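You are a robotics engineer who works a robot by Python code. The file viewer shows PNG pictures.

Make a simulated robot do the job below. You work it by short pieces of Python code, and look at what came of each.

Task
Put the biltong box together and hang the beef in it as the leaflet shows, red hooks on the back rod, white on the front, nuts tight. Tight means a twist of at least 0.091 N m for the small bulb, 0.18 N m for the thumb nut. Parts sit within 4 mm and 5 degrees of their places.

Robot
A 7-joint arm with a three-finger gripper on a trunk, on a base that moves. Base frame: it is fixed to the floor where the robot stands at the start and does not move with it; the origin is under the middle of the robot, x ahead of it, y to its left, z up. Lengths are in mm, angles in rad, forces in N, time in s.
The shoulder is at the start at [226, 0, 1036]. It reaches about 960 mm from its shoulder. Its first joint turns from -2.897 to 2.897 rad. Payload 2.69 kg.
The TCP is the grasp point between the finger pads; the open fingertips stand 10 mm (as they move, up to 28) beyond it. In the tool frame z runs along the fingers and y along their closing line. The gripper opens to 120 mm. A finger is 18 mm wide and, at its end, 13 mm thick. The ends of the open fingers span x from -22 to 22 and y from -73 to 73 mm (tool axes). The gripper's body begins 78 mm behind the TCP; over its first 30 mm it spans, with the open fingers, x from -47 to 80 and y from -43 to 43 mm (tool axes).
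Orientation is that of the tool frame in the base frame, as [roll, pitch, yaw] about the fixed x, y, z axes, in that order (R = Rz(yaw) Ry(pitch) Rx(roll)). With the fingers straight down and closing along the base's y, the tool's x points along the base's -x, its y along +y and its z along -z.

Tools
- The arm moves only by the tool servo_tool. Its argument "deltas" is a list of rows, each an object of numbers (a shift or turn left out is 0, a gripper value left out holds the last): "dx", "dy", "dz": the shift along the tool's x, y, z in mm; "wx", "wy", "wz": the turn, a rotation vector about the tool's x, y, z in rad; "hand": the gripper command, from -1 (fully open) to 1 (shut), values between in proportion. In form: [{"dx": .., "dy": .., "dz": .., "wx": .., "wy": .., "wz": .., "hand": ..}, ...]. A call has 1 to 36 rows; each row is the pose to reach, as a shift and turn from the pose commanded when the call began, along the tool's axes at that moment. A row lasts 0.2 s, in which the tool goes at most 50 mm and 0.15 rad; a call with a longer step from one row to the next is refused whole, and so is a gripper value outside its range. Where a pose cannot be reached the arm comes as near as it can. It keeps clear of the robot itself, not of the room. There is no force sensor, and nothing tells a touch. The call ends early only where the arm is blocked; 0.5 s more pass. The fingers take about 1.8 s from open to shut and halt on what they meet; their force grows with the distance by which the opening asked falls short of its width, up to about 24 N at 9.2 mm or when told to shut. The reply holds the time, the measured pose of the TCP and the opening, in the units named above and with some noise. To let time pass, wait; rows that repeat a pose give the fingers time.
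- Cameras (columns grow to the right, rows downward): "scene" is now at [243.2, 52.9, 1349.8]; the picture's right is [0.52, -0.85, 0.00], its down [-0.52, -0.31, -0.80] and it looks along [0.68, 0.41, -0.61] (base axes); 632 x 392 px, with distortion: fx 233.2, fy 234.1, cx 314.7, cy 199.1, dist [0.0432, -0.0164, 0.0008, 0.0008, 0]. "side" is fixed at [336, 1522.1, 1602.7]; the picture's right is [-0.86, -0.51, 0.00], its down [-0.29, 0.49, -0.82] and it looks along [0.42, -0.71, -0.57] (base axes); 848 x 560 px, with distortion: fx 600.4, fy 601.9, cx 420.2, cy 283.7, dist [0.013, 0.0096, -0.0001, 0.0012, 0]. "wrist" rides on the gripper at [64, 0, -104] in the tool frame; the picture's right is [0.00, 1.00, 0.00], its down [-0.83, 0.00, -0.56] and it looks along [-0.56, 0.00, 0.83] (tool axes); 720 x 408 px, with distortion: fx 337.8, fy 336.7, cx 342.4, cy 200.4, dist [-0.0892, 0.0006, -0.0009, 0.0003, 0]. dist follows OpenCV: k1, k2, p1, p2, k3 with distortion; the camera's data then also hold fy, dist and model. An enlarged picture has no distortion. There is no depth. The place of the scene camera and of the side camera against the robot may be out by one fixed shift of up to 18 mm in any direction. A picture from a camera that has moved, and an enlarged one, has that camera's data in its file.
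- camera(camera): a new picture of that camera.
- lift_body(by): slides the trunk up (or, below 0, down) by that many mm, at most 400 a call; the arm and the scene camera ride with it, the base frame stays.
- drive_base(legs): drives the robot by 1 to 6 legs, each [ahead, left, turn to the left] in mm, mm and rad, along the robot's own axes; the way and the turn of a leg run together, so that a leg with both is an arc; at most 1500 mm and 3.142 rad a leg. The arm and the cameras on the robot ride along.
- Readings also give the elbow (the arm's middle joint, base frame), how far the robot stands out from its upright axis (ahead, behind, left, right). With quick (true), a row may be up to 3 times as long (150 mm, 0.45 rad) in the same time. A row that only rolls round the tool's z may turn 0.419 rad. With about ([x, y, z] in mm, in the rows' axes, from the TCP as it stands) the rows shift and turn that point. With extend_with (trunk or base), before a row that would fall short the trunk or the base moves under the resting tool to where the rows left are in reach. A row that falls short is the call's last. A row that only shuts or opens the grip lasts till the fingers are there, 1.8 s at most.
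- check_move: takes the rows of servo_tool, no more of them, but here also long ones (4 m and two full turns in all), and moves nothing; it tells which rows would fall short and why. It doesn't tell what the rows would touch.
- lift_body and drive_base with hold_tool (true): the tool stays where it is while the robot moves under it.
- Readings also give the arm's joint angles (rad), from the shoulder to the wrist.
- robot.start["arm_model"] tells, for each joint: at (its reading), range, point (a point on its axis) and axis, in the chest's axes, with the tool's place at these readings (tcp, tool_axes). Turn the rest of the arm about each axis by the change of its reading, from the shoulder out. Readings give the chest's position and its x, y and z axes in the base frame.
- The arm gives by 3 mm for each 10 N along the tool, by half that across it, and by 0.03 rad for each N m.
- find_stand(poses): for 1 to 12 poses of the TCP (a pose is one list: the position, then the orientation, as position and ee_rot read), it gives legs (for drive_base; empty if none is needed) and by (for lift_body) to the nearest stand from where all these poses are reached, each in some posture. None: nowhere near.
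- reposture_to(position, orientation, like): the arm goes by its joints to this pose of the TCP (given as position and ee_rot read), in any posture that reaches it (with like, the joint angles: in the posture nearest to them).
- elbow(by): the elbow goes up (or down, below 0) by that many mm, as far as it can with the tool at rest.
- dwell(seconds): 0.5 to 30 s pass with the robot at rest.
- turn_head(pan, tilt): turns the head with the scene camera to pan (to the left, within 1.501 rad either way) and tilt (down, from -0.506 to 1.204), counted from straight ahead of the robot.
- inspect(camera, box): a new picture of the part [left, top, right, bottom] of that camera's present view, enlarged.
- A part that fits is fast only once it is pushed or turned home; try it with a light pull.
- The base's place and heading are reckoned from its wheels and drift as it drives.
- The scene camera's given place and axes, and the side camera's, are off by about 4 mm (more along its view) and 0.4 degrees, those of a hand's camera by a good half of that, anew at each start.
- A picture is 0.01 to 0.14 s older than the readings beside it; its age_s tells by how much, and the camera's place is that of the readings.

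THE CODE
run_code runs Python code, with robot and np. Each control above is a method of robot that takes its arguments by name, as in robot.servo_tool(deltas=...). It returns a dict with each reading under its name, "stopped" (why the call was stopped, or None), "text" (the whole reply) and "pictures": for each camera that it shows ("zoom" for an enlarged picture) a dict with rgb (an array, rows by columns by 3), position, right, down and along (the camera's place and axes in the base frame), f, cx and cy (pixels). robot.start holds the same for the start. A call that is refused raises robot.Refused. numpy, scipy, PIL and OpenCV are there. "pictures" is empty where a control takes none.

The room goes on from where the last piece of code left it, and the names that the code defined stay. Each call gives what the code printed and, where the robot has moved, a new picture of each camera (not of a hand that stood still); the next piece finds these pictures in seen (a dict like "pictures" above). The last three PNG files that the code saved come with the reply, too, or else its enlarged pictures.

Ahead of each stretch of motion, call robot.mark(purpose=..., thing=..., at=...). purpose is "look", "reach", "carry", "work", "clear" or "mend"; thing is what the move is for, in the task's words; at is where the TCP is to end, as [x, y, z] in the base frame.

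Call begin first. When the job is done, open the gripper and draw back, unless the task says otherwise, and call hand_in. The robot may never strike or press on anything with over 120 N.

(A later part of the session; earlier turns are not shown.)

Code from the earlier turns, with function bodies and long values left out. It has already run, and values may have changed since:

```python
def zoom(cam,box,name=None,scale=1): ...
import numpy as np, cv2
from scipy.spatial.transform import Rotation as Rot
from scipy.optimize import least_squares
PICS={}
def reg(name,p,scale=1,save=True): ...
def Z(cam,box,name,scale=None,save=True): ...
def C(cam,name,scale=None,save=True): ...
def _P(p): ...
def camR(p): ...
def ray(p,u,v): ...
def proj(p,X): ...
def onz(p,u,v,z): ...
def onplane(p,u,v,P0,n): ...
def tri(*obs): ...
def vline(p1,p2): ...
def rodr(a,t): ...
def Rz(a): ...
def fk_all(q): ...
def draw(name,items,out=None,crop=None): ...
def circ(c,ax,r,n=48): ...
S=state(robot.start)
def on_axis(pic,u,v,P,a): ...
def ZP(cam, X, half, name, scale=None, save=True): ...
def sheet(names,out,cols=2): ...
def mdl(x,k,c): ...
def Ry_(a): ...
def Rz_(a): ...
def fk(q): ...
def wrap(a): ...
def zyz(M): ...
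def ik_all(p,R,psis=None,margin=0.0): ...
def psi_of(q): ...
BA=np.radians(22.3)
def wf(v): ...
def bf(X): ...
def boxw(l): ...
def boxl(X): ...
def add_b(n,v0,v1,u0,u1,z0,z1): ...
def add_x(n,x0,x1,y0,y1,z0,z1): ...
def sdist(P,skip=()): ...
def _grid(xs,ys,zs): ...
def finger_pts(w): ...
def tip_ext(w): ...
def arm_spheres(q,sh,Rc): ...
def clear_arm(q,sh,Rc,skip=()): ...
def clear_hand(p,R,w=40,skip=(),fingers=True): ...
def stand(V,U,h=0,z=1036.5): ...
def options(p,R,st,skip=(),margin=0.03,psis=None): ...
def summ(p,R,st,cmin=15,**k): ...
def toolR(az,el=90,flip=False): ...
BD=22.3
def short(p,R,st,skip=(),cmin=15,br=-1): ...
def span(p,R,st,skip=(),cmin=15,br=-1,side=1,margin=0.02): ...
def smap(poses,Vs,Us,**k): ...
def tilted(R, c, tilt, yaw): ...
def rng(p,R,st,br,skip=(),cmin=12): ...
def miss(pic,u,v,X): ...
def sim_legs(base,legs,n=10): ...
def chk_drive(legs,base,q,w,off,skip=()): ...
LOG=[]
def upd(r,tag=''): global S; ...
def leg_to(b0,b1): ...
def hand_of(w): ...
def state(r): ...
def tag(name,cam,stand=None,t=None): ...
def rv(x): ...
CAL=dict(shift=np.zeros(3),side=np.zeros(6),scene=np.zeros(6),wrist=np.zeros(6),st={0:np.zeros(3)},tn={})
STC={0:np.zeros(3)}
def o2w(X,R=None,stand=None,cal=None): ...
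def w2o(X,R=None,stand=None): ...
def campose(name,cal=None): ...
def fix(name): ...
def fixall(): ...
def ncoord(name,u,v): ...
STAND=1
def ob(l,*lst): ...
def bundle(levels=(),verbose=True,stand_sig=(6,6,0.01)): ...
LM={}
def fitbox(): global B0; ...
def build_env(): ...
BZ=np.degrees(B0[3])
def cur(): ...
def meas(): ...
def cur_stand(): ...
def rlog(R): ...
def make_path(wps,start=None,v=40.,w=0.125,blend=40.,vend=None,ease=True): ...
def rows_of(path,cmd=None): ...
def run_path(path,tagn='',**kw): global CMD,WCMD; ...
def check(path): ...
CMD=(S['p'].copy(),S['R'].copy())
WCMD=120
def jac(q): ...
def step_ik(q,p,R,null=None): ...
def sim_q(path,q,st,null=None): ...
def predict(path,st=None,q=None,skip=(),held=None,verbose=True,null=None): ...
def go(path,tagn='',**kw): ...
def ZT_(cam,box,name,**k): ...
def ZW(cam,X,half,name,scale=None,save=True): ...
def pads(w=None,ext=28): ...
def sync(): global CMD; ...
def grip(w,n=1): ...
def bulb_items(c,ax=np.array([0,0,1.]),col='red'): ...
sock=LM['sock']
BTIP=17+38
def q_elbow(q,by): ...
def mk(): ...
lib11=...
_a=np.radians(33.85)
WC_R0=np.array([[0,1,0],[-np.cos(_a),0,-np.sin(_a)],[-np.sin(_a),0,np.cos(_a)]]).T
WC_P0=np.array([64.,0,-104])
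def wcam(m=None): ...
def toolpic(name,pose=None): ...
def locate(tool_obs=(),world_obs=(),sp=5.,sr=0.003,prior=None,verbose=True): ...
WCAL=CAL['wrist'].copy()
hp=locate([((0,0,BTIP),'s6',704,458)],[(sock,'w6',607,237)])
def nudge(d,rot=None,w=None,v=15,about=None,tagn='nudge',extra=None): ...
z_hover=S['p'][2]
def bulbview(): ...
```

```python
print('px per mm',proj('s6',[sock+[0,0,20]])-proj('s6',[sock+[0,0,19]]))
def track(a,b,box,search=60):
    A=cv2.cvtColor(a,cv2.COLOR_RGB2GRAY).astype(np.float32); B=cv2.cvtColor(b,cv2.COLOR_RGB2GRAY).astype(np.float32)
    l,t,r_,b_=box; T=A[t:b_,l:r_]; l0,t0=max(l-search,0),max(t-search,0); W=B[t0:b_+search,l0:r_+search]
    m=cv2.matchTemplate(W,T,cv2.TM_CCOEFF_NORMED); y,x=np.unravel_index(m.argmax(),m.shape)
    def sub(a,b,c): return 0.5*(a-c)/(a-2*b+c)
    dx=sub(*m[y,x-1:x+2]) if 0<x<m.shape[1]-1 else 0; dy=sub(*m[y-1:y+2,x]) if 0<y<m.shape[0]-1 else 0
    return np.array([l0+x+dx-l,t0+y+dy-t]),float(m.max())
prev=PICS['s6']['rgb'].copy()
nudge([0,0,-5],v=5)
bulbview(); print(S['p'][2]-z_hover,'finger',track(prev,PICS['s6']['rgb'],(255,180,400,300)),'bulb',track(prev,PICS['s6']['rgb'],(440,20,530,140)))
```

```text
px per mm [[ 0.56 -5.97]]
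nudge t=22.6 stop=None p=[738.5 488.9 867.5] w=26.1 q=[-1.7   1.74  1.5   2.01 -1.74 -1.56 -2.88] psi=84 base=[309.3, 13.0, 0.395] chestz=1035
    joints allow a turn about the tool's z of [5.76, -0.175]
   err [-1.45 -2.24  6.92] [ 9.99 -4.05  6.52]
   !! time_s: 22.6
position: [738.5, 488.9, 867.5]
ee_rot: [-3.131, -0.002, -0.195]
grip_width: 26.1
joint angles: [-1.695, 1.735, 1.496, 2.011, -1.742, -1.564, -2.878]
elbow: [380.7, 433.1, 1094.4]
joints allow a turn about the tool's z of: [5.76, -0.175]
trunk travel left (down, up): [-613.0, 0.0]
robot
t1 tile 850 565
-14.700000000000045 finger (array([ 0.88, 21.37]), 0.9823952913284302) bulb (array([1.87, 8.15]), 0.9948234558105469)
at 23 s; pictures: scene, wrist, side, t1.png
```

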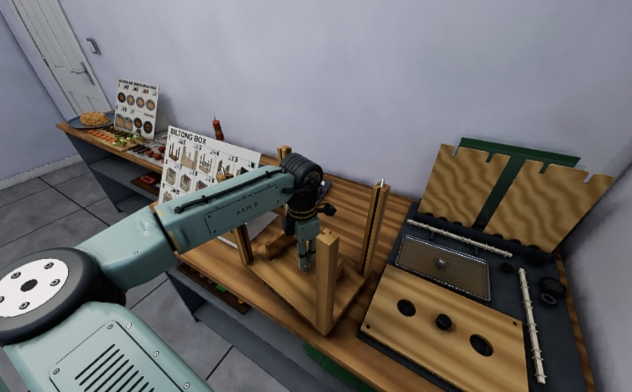

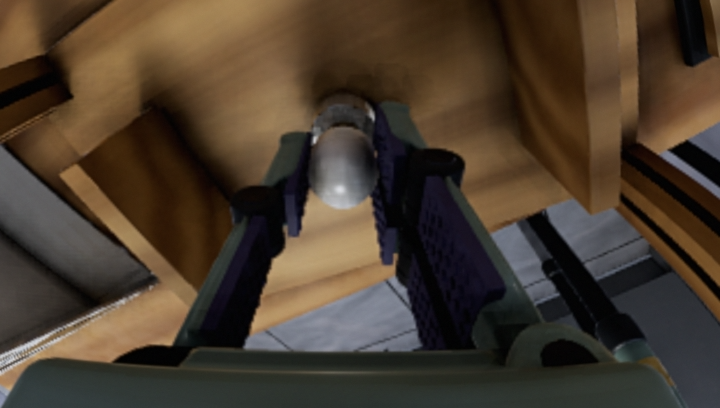

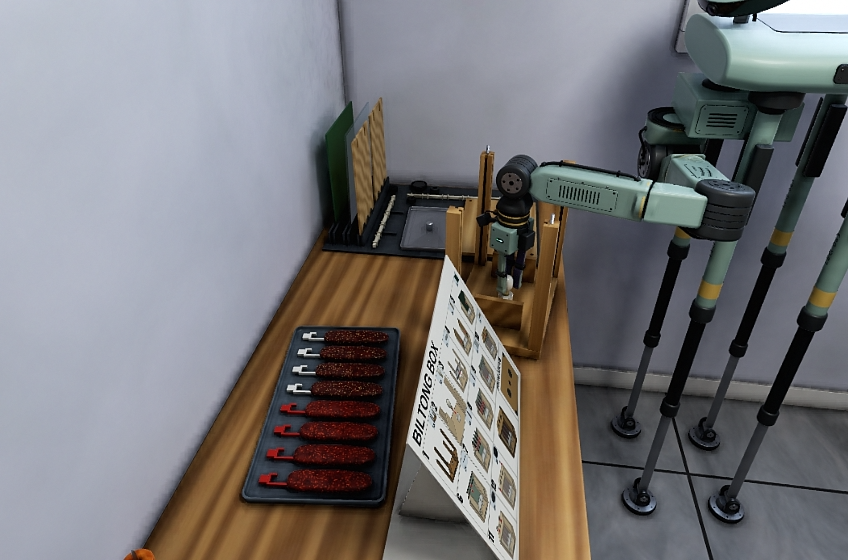

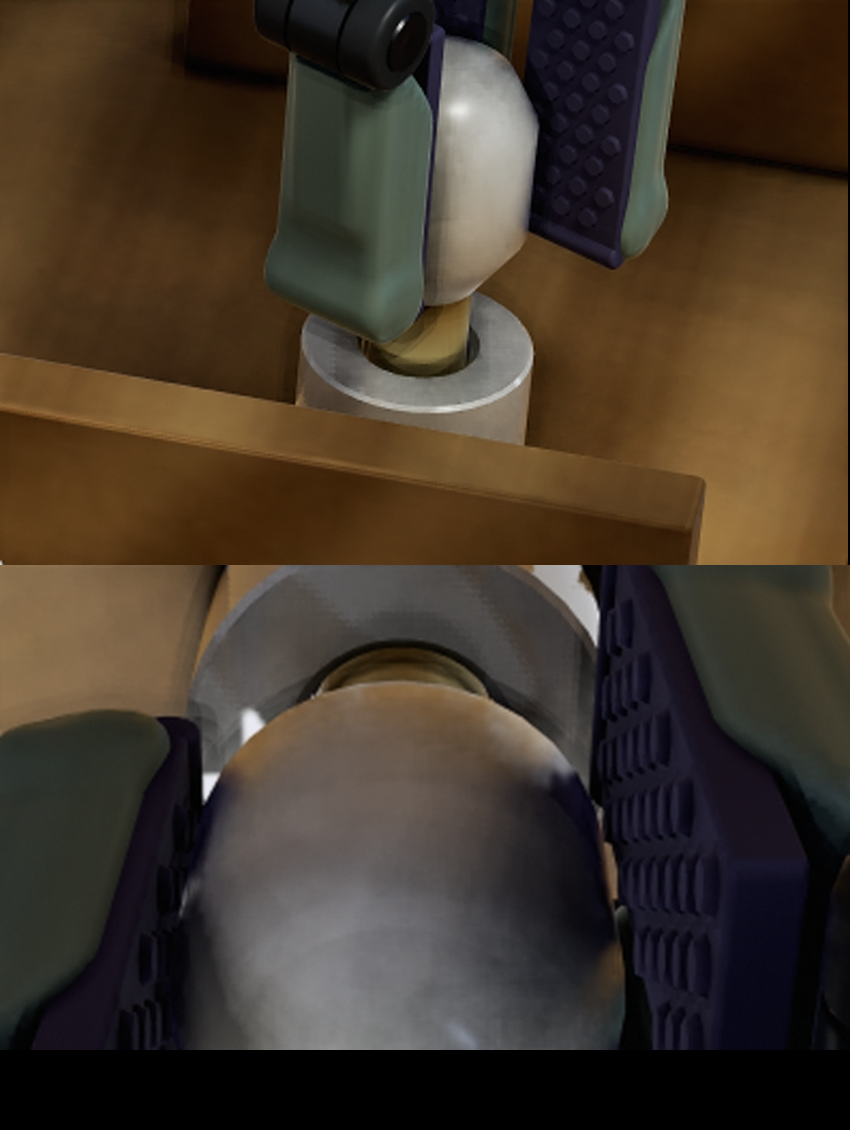

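```python
def roll_rows(ang,dz=0,w=None,step=0.40,dxy=(0,0)):
    n=int(np.ceil(abs(ang)/step)); h=hand_of(WCMD if w is None else w)
    return [dict(dx=dxy[0]*(i+1)/n,dy=dxy[1]*(i+1)/n,dz=dz*(i+1)/n,wz=ang*(i+1)/n,hand=h) for i in range(n)]
def raw(rows,tagn='',**kw):
    global CMD,WCMD
    r=robot.servo_tool(deltas=rows,**kw); upd(r,tagn); l=rows[-1]; p,R=CMD
    CMD=(p+R@[l.get('dx',0),l.get('dy',0),l.get('dz',0)],R@rv([l.get('wx',0),l.get('wy',0),l.get('wz',0)]))
    hs=[x['hand'] for x in rows if 'hand' in x]
    if hs: WCMD=(1-hs[-1])*60
    print('   err',S['p']-CMD[0],rlog(S['R']@CMD[1].T)*1000); return r
prev=PICS['s6']['rgb'].copy()
try:
    r=raw(roll_rows(5.7,dz=2.2),'screw')
    bulbview(); print('bulb',track(prev,PICS['s6']['rgb'],(440,30,500,130)))
except robot.Refused as e: print(e)
```

```text
screw t=26.2 stop=None p=[738.7 490.4 864.1] w=26.1 q=[-1.67  1.54  1.38  2.01 -1.62 -1.75  2.81] psi=97 base=[309.3, 13.0, 0.395] chestz=1032
    joints allow a turn about the tool's z of [0.175, -5.76]
   err [ 0.19  1.48 -1.2 ] [-4.96 -1.47 -4.2 ]
t1 tile 850 565
bulb (array([-51.74,  60.  ]), 0.7603981494903564)
at 26 s; pictures: scene, wrist, side, t1.png
```

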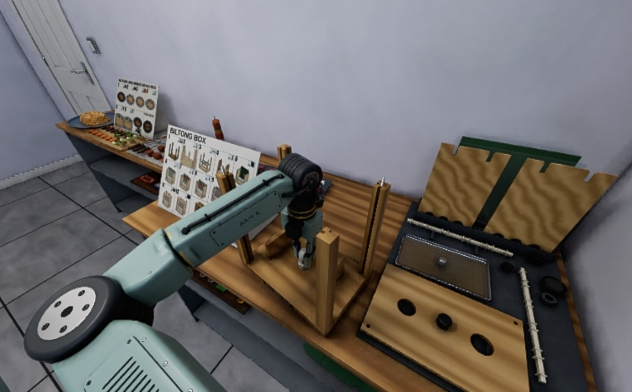

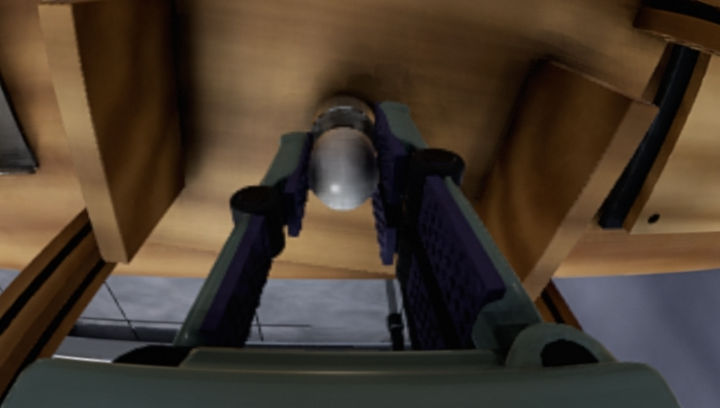

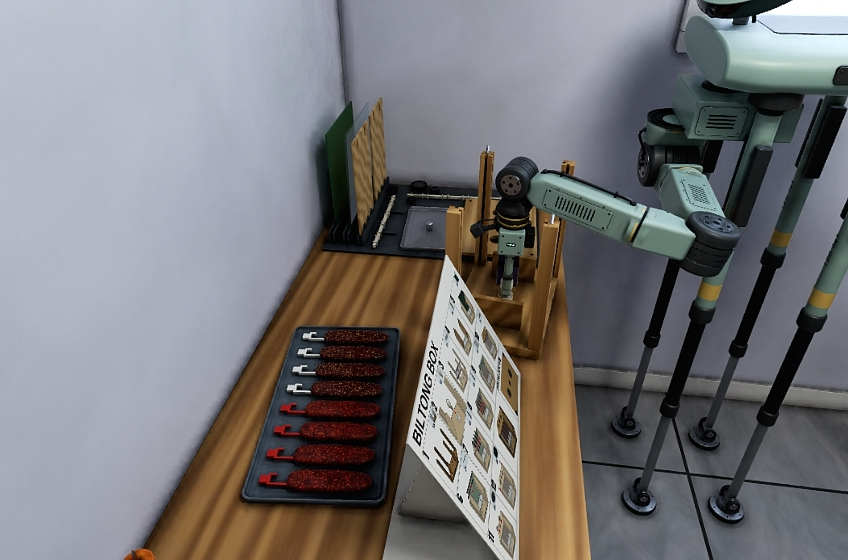

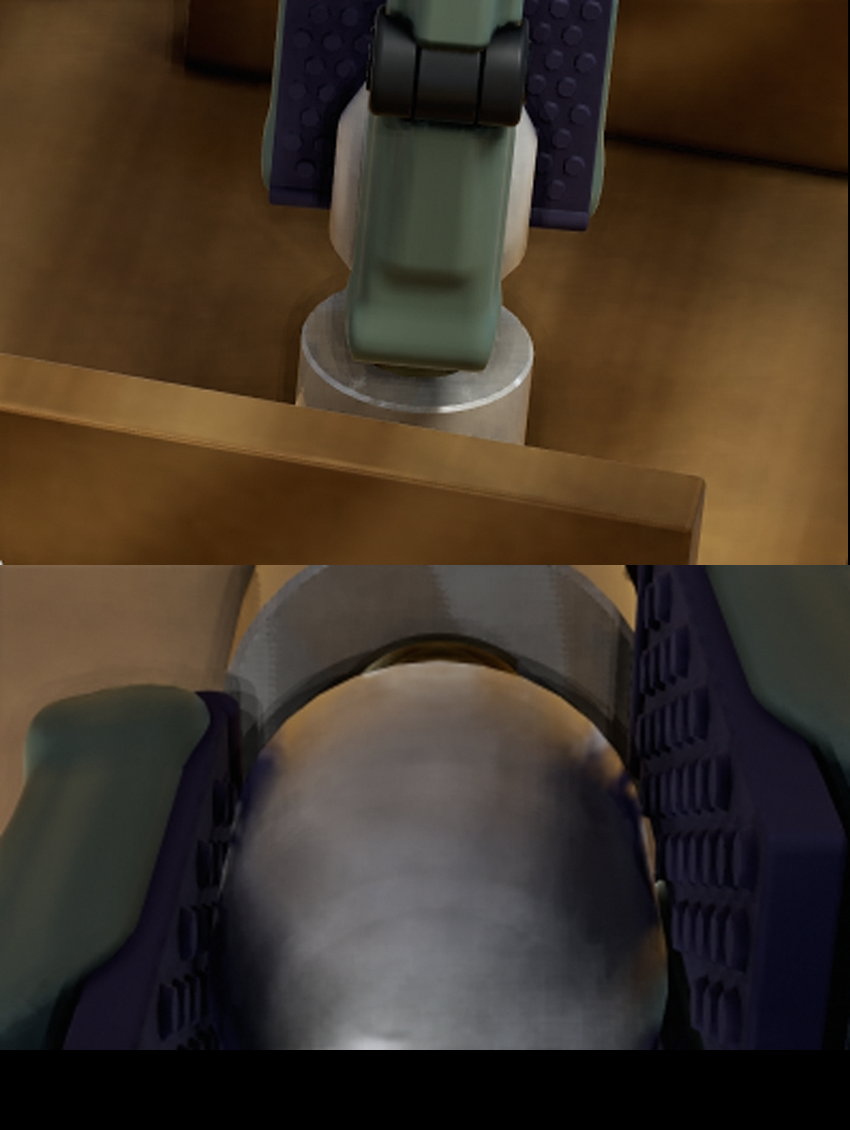

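```python
def stroke(wopen,wgrip,up,dz,ang=5.7,back=None,tagn='screw'):
    back=ang if back is None else back
    rows=[dict(hand=hand_of(wopen))]
    for x in roll_rows(-back,dz=-up,w=wopen): rows.append(x)
    rows.append(dict(dz=-up,wz=-back,hand=hand_of(wgrip)))
    n=int(np.ceil(ang/0.41))
    for i in range(n): rows.append(dict(dz=-up+dz*(i+1)/n,wz=-back+ang*(i+1)/n,hand=hand_of(wgrip)))
    return raw(rows,tagn)
print(clear_arm(S['q'],*cur_stand()))
ZW('side',LM['FL_S'],20,'frame0',scale=1,save=False)
def frame_moved():
    ZW('side',LM['FL_S'],20,'frame1',scale=1,save=False); return track(PICS['frame0']['rgb'],PICS['frame1']['rgb'],(300,250,560,480),100)
prev=PICS['s6']['rgb'].copy()
r=stroke(36,19.5,2.5,2.7)
bulbview(); print('bulb',track(prev,PICS['s6']['rgb'],(503,215,535,275),30)); print(clear_arm(S['q'],*cur_stand()),frame_moved())
```

```text
(np.float64(61.950057527293524), 'fore/postFL')
screw t=33.9 stop=None p=[738.1 490.  860.8] w=25.5 q=[-1.67  1.52  1.39  2.01 -1.6  -1.75  2.81] psi=98 base=[309.3, 13.0, 0.395] chestz=1038
    joints allow a turn about the tool's z of [0.175, -5.76]
   err [-0.41  1.08 -4.3 ] [-4.03 -1.09 -6.2 ]
t1 tile 850 565
bulb (array([-1.98, 15.75]), 0.9849434494972229)
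(np.float64(62.01630883143798), 'fore/postFL') (array([-0.07,  0.07]), 0.933088481426239)
at 34 s; pictures: scene, wrist, side, t1.png
```

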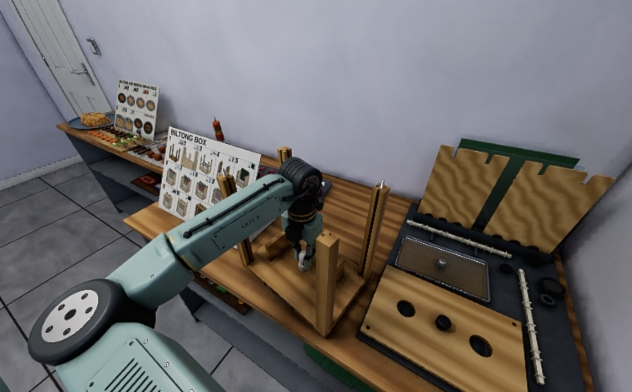

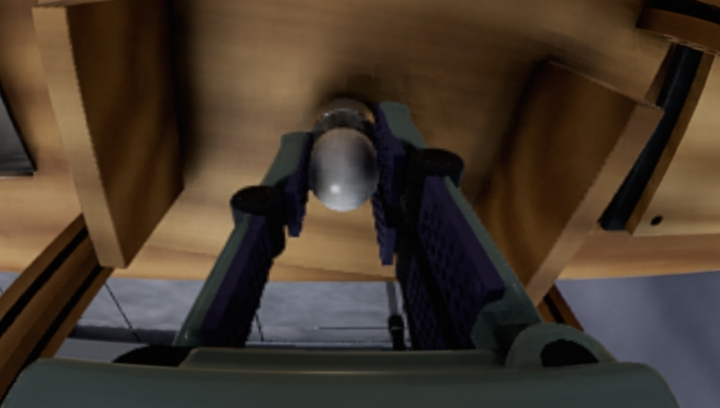

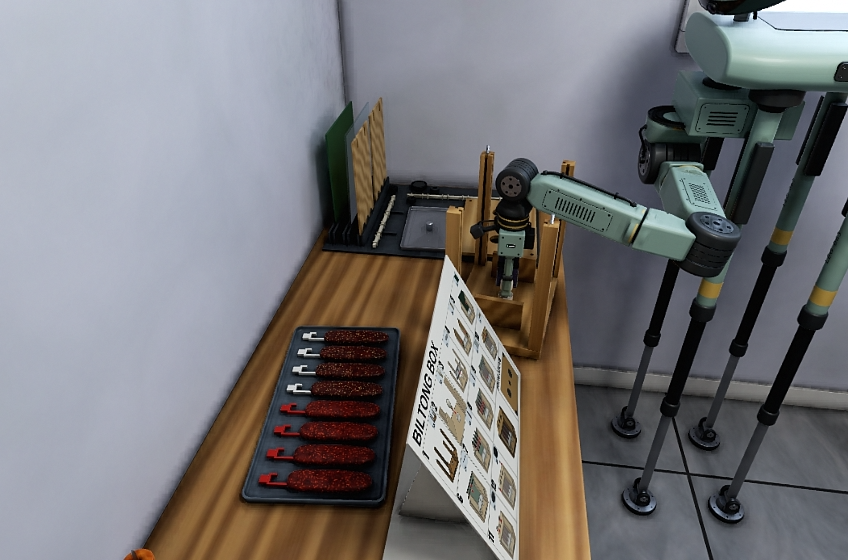

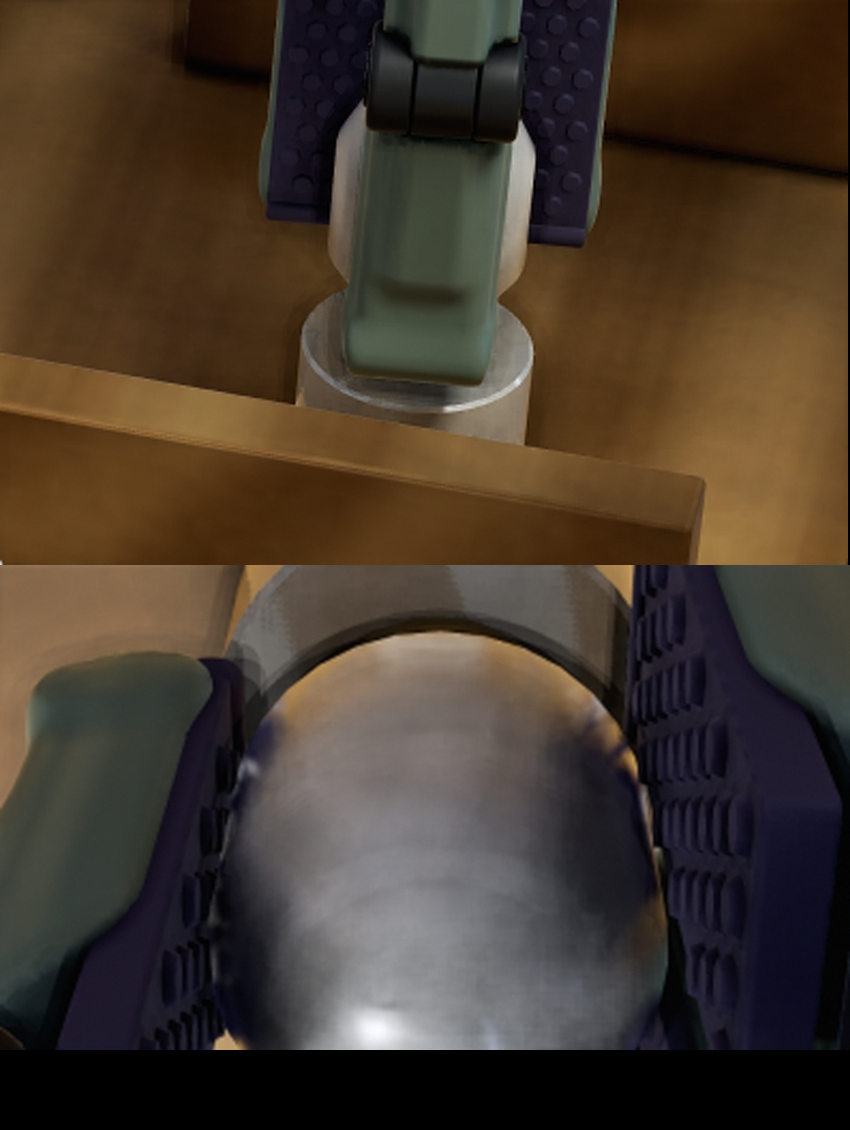

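```python
prev=PICS['s6']['rgb'].copy()
r=stroke(36,19.5,2.7,2.0)
ZW('side',sock+[0,0,10],22,'s6',scale=1.0); print('bulb',track(prev,PICS['s6']['rgb'],(503,231,535,291),30),'finger',track(prev,PICS['s6']['rgb'],(360,260,490,385),30)); print(clear_arm(S['q'],*cur_stand()),frame_moved())
```

```text
screw t=41.6 stop=None p=[738.8 490.3 861. ] w=25.8 q=[-1.67  1.58  1.4   2.   -1.66 -1.72  2.81] psi=95 base=[309.3, 13.0, 0.395] chestz=1028
    joints allow a turn about the tool's z of [0.175, -5.76]
   err [ 0.29  1.38 -4.8 ] [-10.37   3.9   -7.2 ]
bulb (array([-1.62, 14.24]), 0.95670086145401) finger (array([-0.27,  4.99]), 0.9908071756362915)
(np.float64(60.61257757933453), 'fore/postFL') (array([-0.08,  0.07]), 0.9922560453414917)
at 42 s; pictures: scene, wrist, side, s6.png
```

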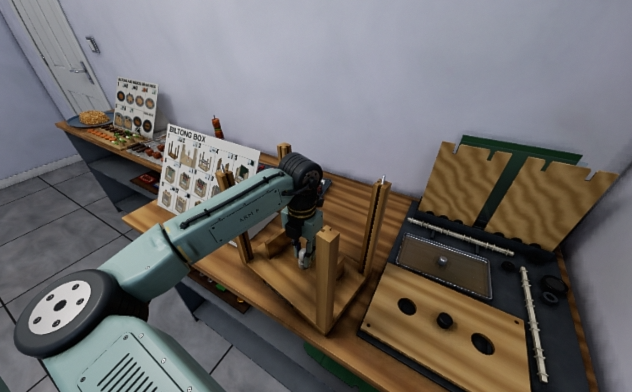

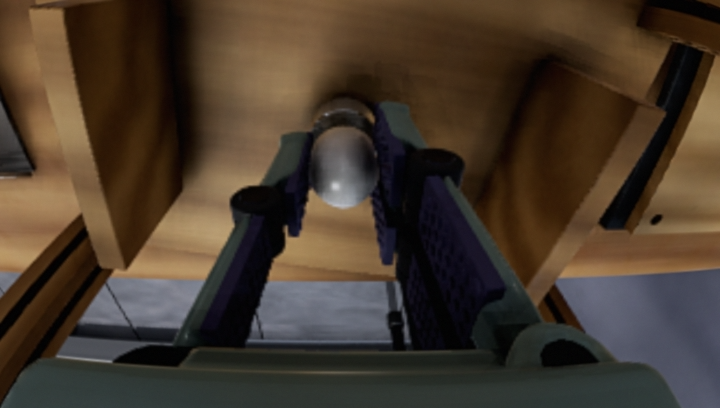

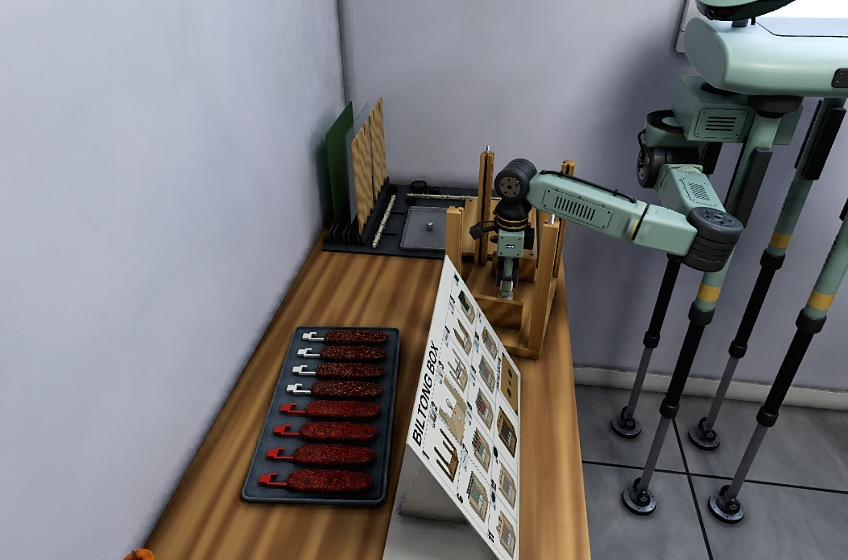

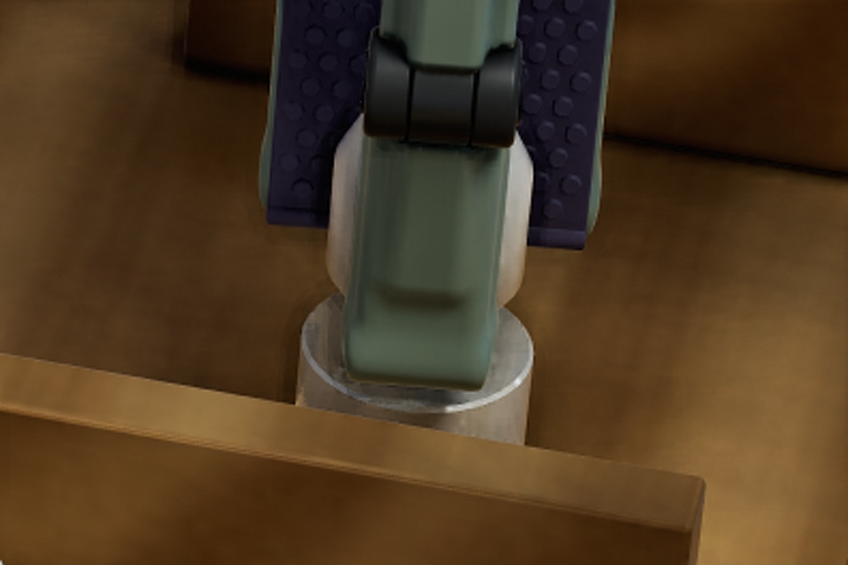

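```python
prev=PICS['s6']['rgb'].copy()
r=stroke(36,18,1.5,1.0,ang=3.2)
ZW('side',sock+[0,0,10],22,'s6',scale=1.0); print('bulb',track(prev,PICS['s6']['rgb'],(503,245,535,305),30),track(prev,PICS['s6']['rgb'],(322,240,345,296),30),'finger',track(prev,PICS['s6']['rgb'],(360,260,490,385),30)); print(clear_arm(S['q'],*cur_stand()),frame_moved())
```

```text
screw t=46.8 stop=None p=[737.3 490.9 862.3] w=25.8 q=[-1.67  1.56  1.41  2.01 -1.63 -1.73  2.81] psi=96 base=[309.3, 13.0, 0.395] chestz=1038
    joints allow a turn about the tool's z of [0.175, -5.76]
   err [-1.2   1.99 -4.  ] [-8.15  3.7  -1.19]
bulb (array([-0.01,  4.89]), 0.9880682826042175) (array([-0.81,  3.95]), 0.9593884944915771) finger (array([  4.24, -13.28]), 0.9939908385276794)
(np.float64(60.78503867556449), 'fore/postFL') (array([-1.7,  1.6]), 0.9391832947731018)
at 47 s; pictures: scene, wrist, side, s6.png
```

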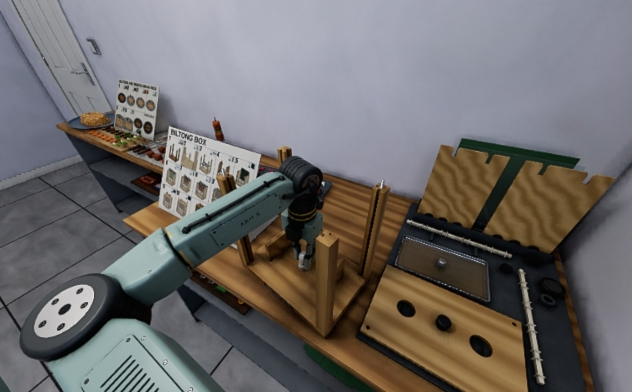

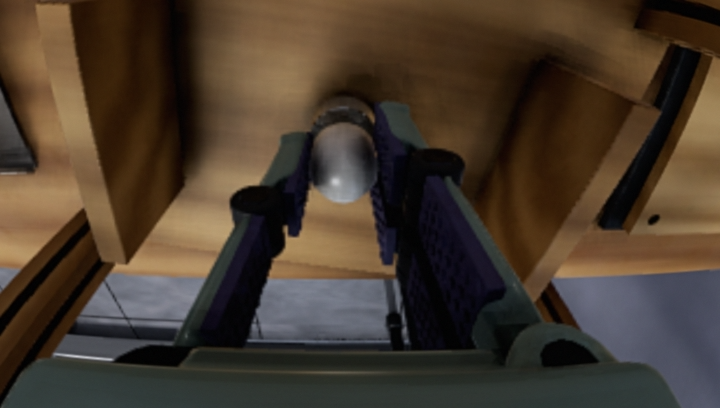

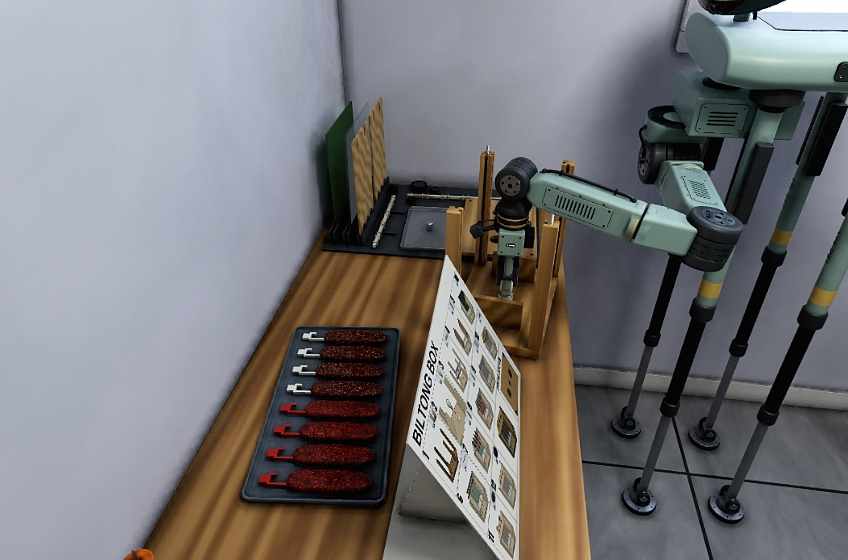

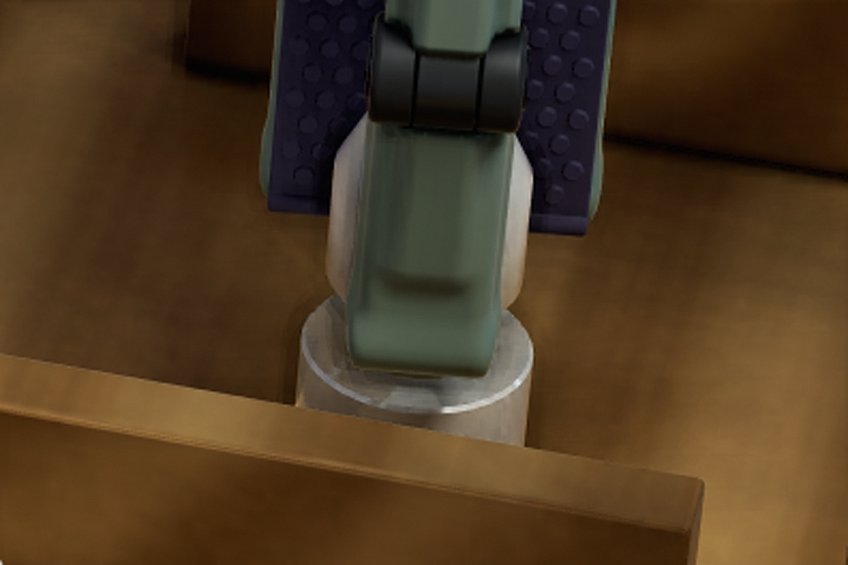

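```python
zr=794
cs=[onz('w3',u,v,zr) for u,v in [(545,181),(1100,167),(530,470),(1170,457),(527,200),(514,455)]]
for c in cs: print(bf(c))
print('ang near edge',np.degrees(np.arctan2(*(cs[1]-cs[0])[1::-1]))-90,'far edge',np.degrees(np.arctan2(*(cs[3]-cs[2])[1::-1]))-90)
cs=[onz('q4',u,v,zr) for u,v in [(215,252),(548,382),(218,75),(540,177),(562,370),(553,195)]]
for c in cs: print(bf(c))
print('ang near edge',np.degrees(np.arctan2(*(cs[0]-cs[1])[1::-1]))-90,'far edge',np.degrees(np.arctan2(*(cs[2]-cs[3])[1::-1]))-90)
knob=LM['trayknob']; print('knob dia',np.linalg.norm(onz('b3',435,467,809)-onz('b3',496,467,809)))
n=np.array(PICS['b3']['position'])-knob; n[2]=0; print('knob foot',onplane('b3',465,523,knob,n))
for V,U in [(526,-100),(480,-100),(450,-110)]:
    print(V,U,summ(knob+[0,0,12],toolR(BD+180),stand(V,U)))
    print(V,U,summ(boxw([0,0,-215.5+37]),toolR(BZ+180),stand(V,U)))
```

```text
[1023.88 -254.05  794.  ]
[1016.6   -90.68  794.  ]
[1159.49 -246.    794.  ]
[1150.1   -29.39  794.  ]
[1031.75 -258.69  794.  ]
[1151.51 -252.18  794.  ]
ang near edge 24.85283651855117 far edge 24.779876244343853
[1017.04 -102.67  794.  ]
[1023.29 -255.8   794.  ]
[1149.92  -77.73  794.  ]
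[1162.   -249.35  794.  ]
[1033.92 -261.51  794.  ]
[1151.49 -255.85  794.  ]
ang near edge 24.639316712376583 far edge 26.326640267388882
knob dia 18.21096853803837
knob foot [1055.37  277.85  789.38]
526 -100  6+:[[-120, -45], [45, 45]] best 97 elbow/wallR @-45 q7 -2.6 6-:[[-120, -45], [45, 45]] best 97 elbow/wallR @-45 q7 0.5
526 -100  6+:[[-75, -65], [90, 105]] best 66 fore/postFL @90 q7 3.0 6-:[[-75, -65], [65, 105]] best 89 fore/postFL @65 q7 -0.1
480 -100  6+:[[-125, -40], [40, 45]] best 124 wrist/s1 @-40 q7 -2.7 6-:[[-125, -40], [40, 45]] best 124 wrist/s1 @-40 q7 0.4
480 -100  6+:[[-85, -60], [95, 105]] best 64 fore/postFL @95 q7 3.0 6-:[[-85, -60], [60, 105]] best 93 fore/postFL @60 q7 -0.0
450 -110  6+:[[-130, -30], [30, 45]] best 124 wrist/s1 @-35 q7 -2.8 6-:[[-130, -30], [30, 45]] best 124 wrist/s1 @-35 q7 0.3
450 -110  6+:[[-110, -60]] best 62 fore/postBR @-60 q7 -1.6 6-:[[-110, -60], [60, 110]] best 94 fore/postFL @60 q7 0.0
at 47 s; pictures: none, as the robot has not moved
```

```python
def rngs(p,R,st,br=-1,skip=(),cmin=20,lo=-180,hi=0):
    o=[x for x in options(p,R,st,skip,0.02,psis=np.radians(np.arange(lo,hi+1,5))) if x[1][5]*br>0 and x[3]>cmin]
    ok=sorted(set(int(round(np.degrees(x[0]))) for x in o)); runs=[]
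    for a in ok:
        if runs and a-runs[-1][1]<=5: runs[-1][1]=a
        else: runs.append([a,a])
    return ','.join('%d:%d'%tuple(r) for r in runs) or '.'
for V in (520,480,440):
    for U in (-100,-50,0,50,100,150):
        st=stand(V,U); print(V,U,'pick',rngs(knob+[0,0,12],toolR(BD+90),st),'| high',rngs(boxw([0,-60,55]),toolR(BZ+90),st),'| place',rngs(boxw([0,0,-215.5+37]),toolR(BZ+90),st))
```

```text
520 -100 pick -120:-45 | high . | place -75:-70
520 -50 pick -120:-45 | high . | place -80:-80
520 0 pick -120:-40 | high . | place .
520 50 pick -125:-40 | high -85:-80 | place .
520 100 pick -125:-35 | high -85:-80 | place -65:-65
520 150 pick -130:-30 | high -85:-80 | place -85:-65
480 -100 pick -125:-40 | high . | place .
480 -50 pick -125:-35 | high . | place .
480 0 pick -125:-35 | high -85:-80 | place .
480 50 pick -130:-30 | high -85:-80 | place -65:-65
480 100 pick -135:-30 | high -85:-80 | place -80:-65
480 150 pick -140:-35 | high -85:-80 | place -80:-65
440 -100 pick -130:-30 | high . | place .
440 -50 pick -135:-30 | high -85:-80 | place .
440 0 pick -135:-30 | high -85:-80 | place -65:-60
440 50 pick -140:-35 | high -85:-80 | place -80:-60
440 100 pick -155:-35 | high -85:-80 | place -80:-60
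440 150 pick -135:-40 | high -85:-80 | place -80:-60
at 47 s; pictures: none, as the robot has not moved
```

```python
TRAYZ=np.radians(24.8)
def ik_at(p,R,st,psi,br=-1):
    sh,Rc=st; best=None
    for d in [0]+[s*a for a in range(3,90,3) for s in (1,-1)]:
        c=[x for x in ik_all(Rc.T@(p-sh),Rc.T@R,[np.radians(psi+d)],0.02) if x[1][5]*br>0 and x[1][1]>0]
        if c: return c[0][1]
def tray_pts(): # tray outline in the tool frame, for camera yaw along the long axis
    return np.array([[x,y,z] for x in np.linspace(-116,116,9) for y in np.linspace(-66,66,5) for z in (27,36) if abs(x)>110 or abs(y)>60])
for V,U in [(480,150),(480,200),(520,200),(520,240),(560,260)]:
    st=stand(V,U); print(V,U,'pick',rngs(knob+[0,0,12],toolR(BD+90),st),'| place',rngs(boxw([0,0,-215.5+37]),toolR(BZ+90),st))
    R0=toolR(24.8+90); g=knob+[0,0,12]; q=ik_at(g,R0,st,-85)
    if q is None: continue
    path=make_path([(g+[0,0,80],R0),(boxw([0,-290,45]),toolR(BZ+90)),(boxw([0,0,45]),None),(boxw([0,0,-215.5+40]),None)],start=(g,R0),blend=50)
    for k in (0,0.17): predict(path,st,q,held=tray_pts(),null=dict(k=k,pw=5,wts=np.ones(7)),skip=('bench',))
```

```text
480 150 pick -140:-35 | place -80:-65
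  rows 25 arm 43 fore/postFR @24 | hand 41 hand/postBR @6 | held 7 postBR @11 | lim 0.00 j2 @15  psi [-85, -84, -84, -80, -75, -72, -71] -71 q [ 1.08  1.98 -1.47  2.16  1.97 -1.42  2.8 ]
  rows 25 arm 34 fore/postFR @24 | hand 41 hand/postBR @6 | held 7 postBR @11 | lim 0.00 j2 @17  psi [-85, -86, -86, -82, -75, -75, -76] -76 q [ 1.07  1.91 -1.43  2.16  1.92 -1.5   2.83]
480 200 pick -125:-45 | place -75:-65
  rows 25 arm 40 fore/postFR @24 | hand 41 hand/postBR @6 | held 7 postBR @11 | lim 0.00 j2 @15  psi [-85, -84, -84, -81, -75, -72, -71] -71 q [ 1.21  1.98 -1.47  2.16  1.97 -1.42  2.67]
  rows 25 arm 27 fore/postFR @24 | hand 41 hand/postBR @6 | held 7 postBR @11 | lim 0.00 j2 @17  psi [-86, -86, -86, -83, -76, -76, -78] -78 q [ 1.19  1.88 -1.42  2.16  1.91 -1.52  2.7 ]
520 200 pick -135:-30 | place -80:-65
  rows 25 arm 46 fore/postFR @24 | hand 41 hand/postBR @6 | held 7 postBR @11 | lim 0.00 j2 @15  psi [-85, -85, -84, -81, -75, -71, -70] -70 q [ 1.3   2.01 -1.43  2.28  2.   -1.39  2.7 ]
  rows 25 arm 33 fore/postFR @24 | hand 41 hand/postBR @6 | held 7 postBR @11 | lim 0.00 j2 @17  psi [-85, -86, -86, -83, -75, -75, -76] -76 q [ 1.28  1.91 -1.39  2.28  1.95 -1.48  2.74]
520 240 pick -115:-35 | place -75:-65
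  rows 25 arm 33 elbow/postFR @0 | hand 41 hand/postBR @6 | held 7 postBR @11 | lim 0.00 j2 @15  psi [-85, -85, -84, -82, -75, -71, -70] -70 q [ 1.4   2.01 -1.43  2.27  2.   -1.39  2.59]
  rows 25 arm 27 fore/postFR @24 | hand 41 hand/postBR @6 | held 7 postBR @11 | lim 0.00 j2 @17  psi [-85, -86, -87, -84, -76, -76, -77] -77 q [ 1.38  1.89 -1.38  2.27  1.93 -1.51  2.63]
560 260 pick -115:-30 | place -80:-65
  rows 25 arm 32 upper/postFR @0 | hand 41 hand/postBR @6 | held 7 postBR @11 | lim 0.00 j2 @15  psi [-85, -85, -85, -83, -74, -70, -68] -68 q [ 1.56  2.04 -1.39  2.37  2.03 -1.36  2.53]
  rows 25 arm 30 fore/postFR @24 | hand 41 hand/postBR @6 | held 7 postBR @11 | lim 0.00 j2 @17  psi [-85, -86, -87, -85, -76, -75, -77] -77 q [ 1.53  1.9  -1.34  2.37  1.96 -1.49  2.59]
at 47 s; pictures: none, as the robot has not moved
```

```python
def chk_drive(legs,q=None,w=None,skip=(),held=None,st=None):
    sh0,Rc0=st or cur_stand(); q=S['q'] if q is None else q; w=S['w'] if w is None else w
    h0=np.arctan2(Rc0[1,0],Rc0[0,0]); b=sh0-Rc0@[225.5,0,0]; A=(1e9,'',0);H=(1e9,'',0);O=(1e9,'',0); bm=1e9
    for i,(x,y,h) in enumerate(sim_legs((b[0],b[1],h0),legs,10)):
        Rc=Rz(h); sh=Rc@[225.5,0,0]+[x,y,sh0[2]]; L,N,p,R=arm_spheres(q,sh,Rc); v=bf([x,y,0]); bm=min(bm,726-v[0]-306,v[1]+438-306)
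        A=min(A,(*clear_arm(q,sh,Rc,skip),i)); H=min(H,(*clear_hand(p,R,w,skip),i))
        if held is not None:
            names,D=sdist(held@R.T+p,skip); j=np.unravel_index(D.argmin(),D.shape); O=min(O,(D.min(),names[j[0]],i))
    print('  drive: arm %.0f %s @%d'%A,'| hand %.0f %s @%d'%H,('| held %.0f %s @%d'%O if held is not None else ''),'| base %.0f'%bm,'end shoulder',bf(sh)[:2],'%.1f'%np.degrees(h-BA)); chk_drive.res=min(A[0],H[0],O[0],bm); return sh,Rc
def legs_via(stands,st=None):
    sh0,Rc0=st or cur_stand(); h0=np.arctan2(Rc0[1,0],Rc0[0,0]); b=sh0-Rc0@[225.5,0,0]; b0=(b[0],b[1],h0); L=[]
    for s in stands:
        sh,Rc=stand(*s); b=sh-Rc@[225.5,0,0]; b1=(b[0],b[1],np.arctan2(Rc[1,0],Rc[0,0])); L.append(leg_to(b0,b1)); b0=b1
    return L
def drive(legs,tagn='drive',**kw):
    global STAND,CMD
    old=STAND; d=CAL['st'][old].copy(); S0=S; rel=(S0['Rc'].T@(CMD[0]-S0['sh']*[1,1,0]),S0['Rc'].T@CMD[1])
    r=robot.drive_base(legs=legs,**kw); upd(r,tagn)
    if r.get('stopped'): print(r['text'][:300])
    c=np.array([*S['sh'][:2],0]); y=o2w(c,stand=old); STAND=max(CAL['st'])+1; STC[STAND]=c; CAL['st'][STAND]=np.array([y[0]-c[0],y[1]-c[1],d[2]])
    sync(); print('   shoulder',bf(cur_stand()[0]),'heading %.1f'%np.degrees(S['h']+d[2]-BA)); return r
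def joint_path(qs,st,ws,n=40):
    sh,Rc=st; wp=[]
    for a,b,w0,w1 in zip(qs[:-1],qs[1:],ws[:-1],ws[1:]):
        for t in np.linspace(0,1,n+1)[1:]:
            E,W,p,R,_,_=fk(a+t*(b-a)); wp.append((Rc@p+sh,Rc@R,w0+t*(w1-w0)))
    return wp
sync(); p,R=cur(); up=make_path([(p+[0,0,50],R,45)],v=30); up=[(p,R,38)]+up
qa=predict(up)
L=legs_via([(325,-50),(310,160)]); st2=chk_drive(L,q=qa,w=45)
Rt=toolR(24.8+180); qb=ik_at(knob+[0,0,130],Rt,stand(500,160),-85); print(qa,qb)
E,W,pa,Ra,_,_=fk(qa); s0=(st2[1]@pa+st2[0],st2[1]@Ra)
for qm in ([-0.5,1.45,0.0,1.35,0,-1.75,1.9],[-0.5,1.35,-0.1,1.5,0.1,-1.8,1.9]):
    path=make_path(joint_path([qa,np.array(qm),qb],st2,[45,42,40],8),start=s0,v=48,w=0.145,blend=60)
    for k in (0,0.17): predict(path,st2,qa,null=dict(k=k,pw=5,wts=np.ones(7)))
```

```text
rows 4 arm 61 fore/postFL @0 | hand 29 finger/base @0  | lim 0.19 j7 @3  psi [95, 94, 93, 93] 93 q [-1.67  1.67  1.34  1.98 -1.75 -1.74  2.81]
  drive: arm 66 fore/postFL @0 | hand 25 hand/postFL @13  | base 37 end shoulder [310. 160.] -0.0
[-1.67  1.67  1.34  1.98 -1.75 -1.74  2.81] [ 0.97  1.8  -1.55  0.96  1.75 -1.72 -0.04]
  rows 38 arm -50 fore/postFR @37 | hand -16 hand/postBR @32  | lim 0.04 j6 @37  psi [93, 94, 101, 108, 114, 117, 116] 116 q [ 0.05  1.55  1.07  0.96 -1.25 -1.97 -0.99]
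  rows 38 arm -49 fore/postFR @37 | hand -16 hand/postBR @32  | lim 0.07 j6 @36  psi [92, 94, 105, 116, 123, 122, 114] 112 q [ 0.04  1.58  1.13  0.96 -1.32 -1.93 -1.  ]
  rows 39 arm -51 fore/postFR @37 | hand -21 hand/postBR @33  | lim 0.02 j6 @38  psi [93, 95, 102, 110, 117, 120, 120] 120 q [ 0.07  1.53  1.02  0.96 -1.2  -1.99 -0.98]
  rows 39 arm -44 fore/postFR @38 | hand -21 hand/postBR @33  | lim 0.09 j6 @37  psi [92, 95, 106, 116, 122, 121, 113] 110 q [ 0.03  1.6   1.17  0.96 -1.36 -1.92 -1.  ]
at 47 s; pictures: none, as the robot has not moved
```

```python
robot.mark(purpose='clear',thing='small bulb',at=w2o(wf([567,436,912])).tolist())
L=legs_via([(320,-55),(230,160)]); st2=chk_drive(L,q=qa,w=45)
go(up,'clear')
st2=chk_drive(L)
if chk_drive.res>15: drive(L)
ZW('side',sock+[0,0,15],24,'s6',scale=1.0)
```

```text
drive: arm 67 fore/postFL @0 | hand 49 finger/supL @1  | base 37 end shoulder [230. 160.] -0.0
clear t=48.9 stop=None p=[738.1 491.8 911.3] w=45.4 q=[-1.67  1.68  1.35  1.97 -1.75 -1.73  2.82] psi=92 base=[309.3, 13.0, 0.395] chestz=1038
    joints allow a turn about the tool's z of [0.175, -3.142]
   err [ 0.8  0.9 -1. ] [ 2.61 -1.1  -2.  ]
  drive: arm 66 fore/postFL @0 | hand 47 finger/supL @2  | base 37 end shoulder [230.13 160.05] -0.0
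drive t=52.7 stop=None p=[369.  616.8 911.4] w=45.4 q=[-1.67  1.68  1.35  1.97 -1.75 -1.73  2.82] psi=92 base=[-56.7, 143.0, 0.385] chestz=1038
   shoulder [ 232.78  155.82 1037.8 ] heading -0.1
at 53 s; pictures: scene, wrist, side, s6.png
```

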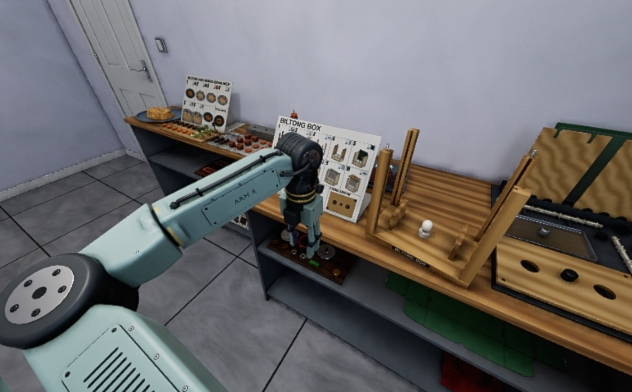

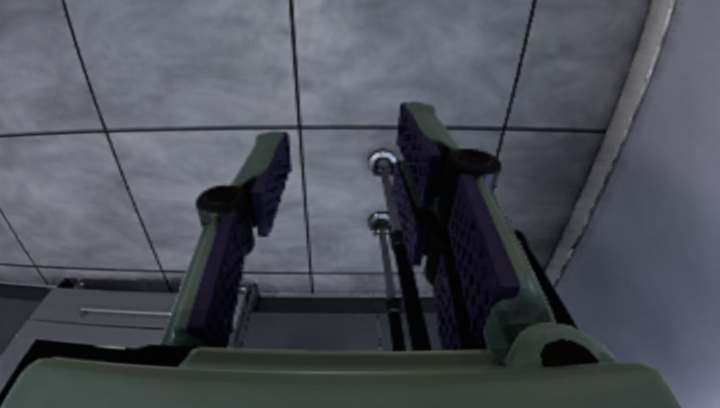

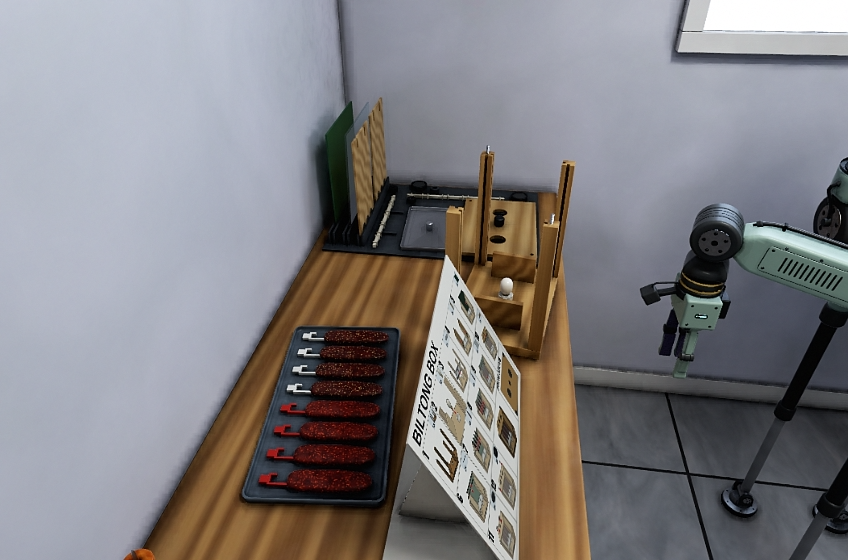

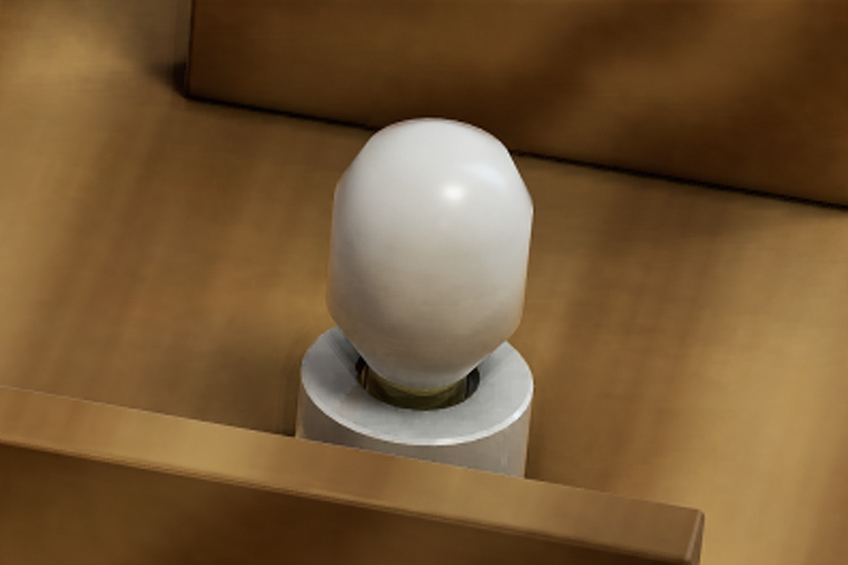

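```python
def eul(R): return Rot.from_matrix(R).as_euler('xyz').tolist()
def reposture(p,R,like,tagn='reposture'):
    po,Ro=w2o(p,R); r=robot.reposture_to(position=[float(x) for x in po],orientation=eul(Ro),like=[float(x) for x in like]); upd(r,tagn); sync(); print(r['text'][:200]); return r
pe=wf([232+300,156-230,1000]); qe=ik_at(pe,Rt,cur_stand(),-80); print(qe)
chk_drive(legs_via([(500,160)]),q=qe)
robot.mark(purpose='reach',thing='drip tray',at=w2o(knob+[0,0,12]).tolist())
try: reposture(pe,Rt,qe)
except robot.Refused as e: print('refused',e)
```

```text
[ 1.8   1.95 -1.22  2.08  2.07 -1.67  0.32]
  drive: arm 141 wrist/postFR @8 | hand 66 finger/postFR @8  | base 145 end shoulder [500. 160.] -0.0
refused it found no way there; nothing moved
at 53 s; pictures: scene, wrist, side
```

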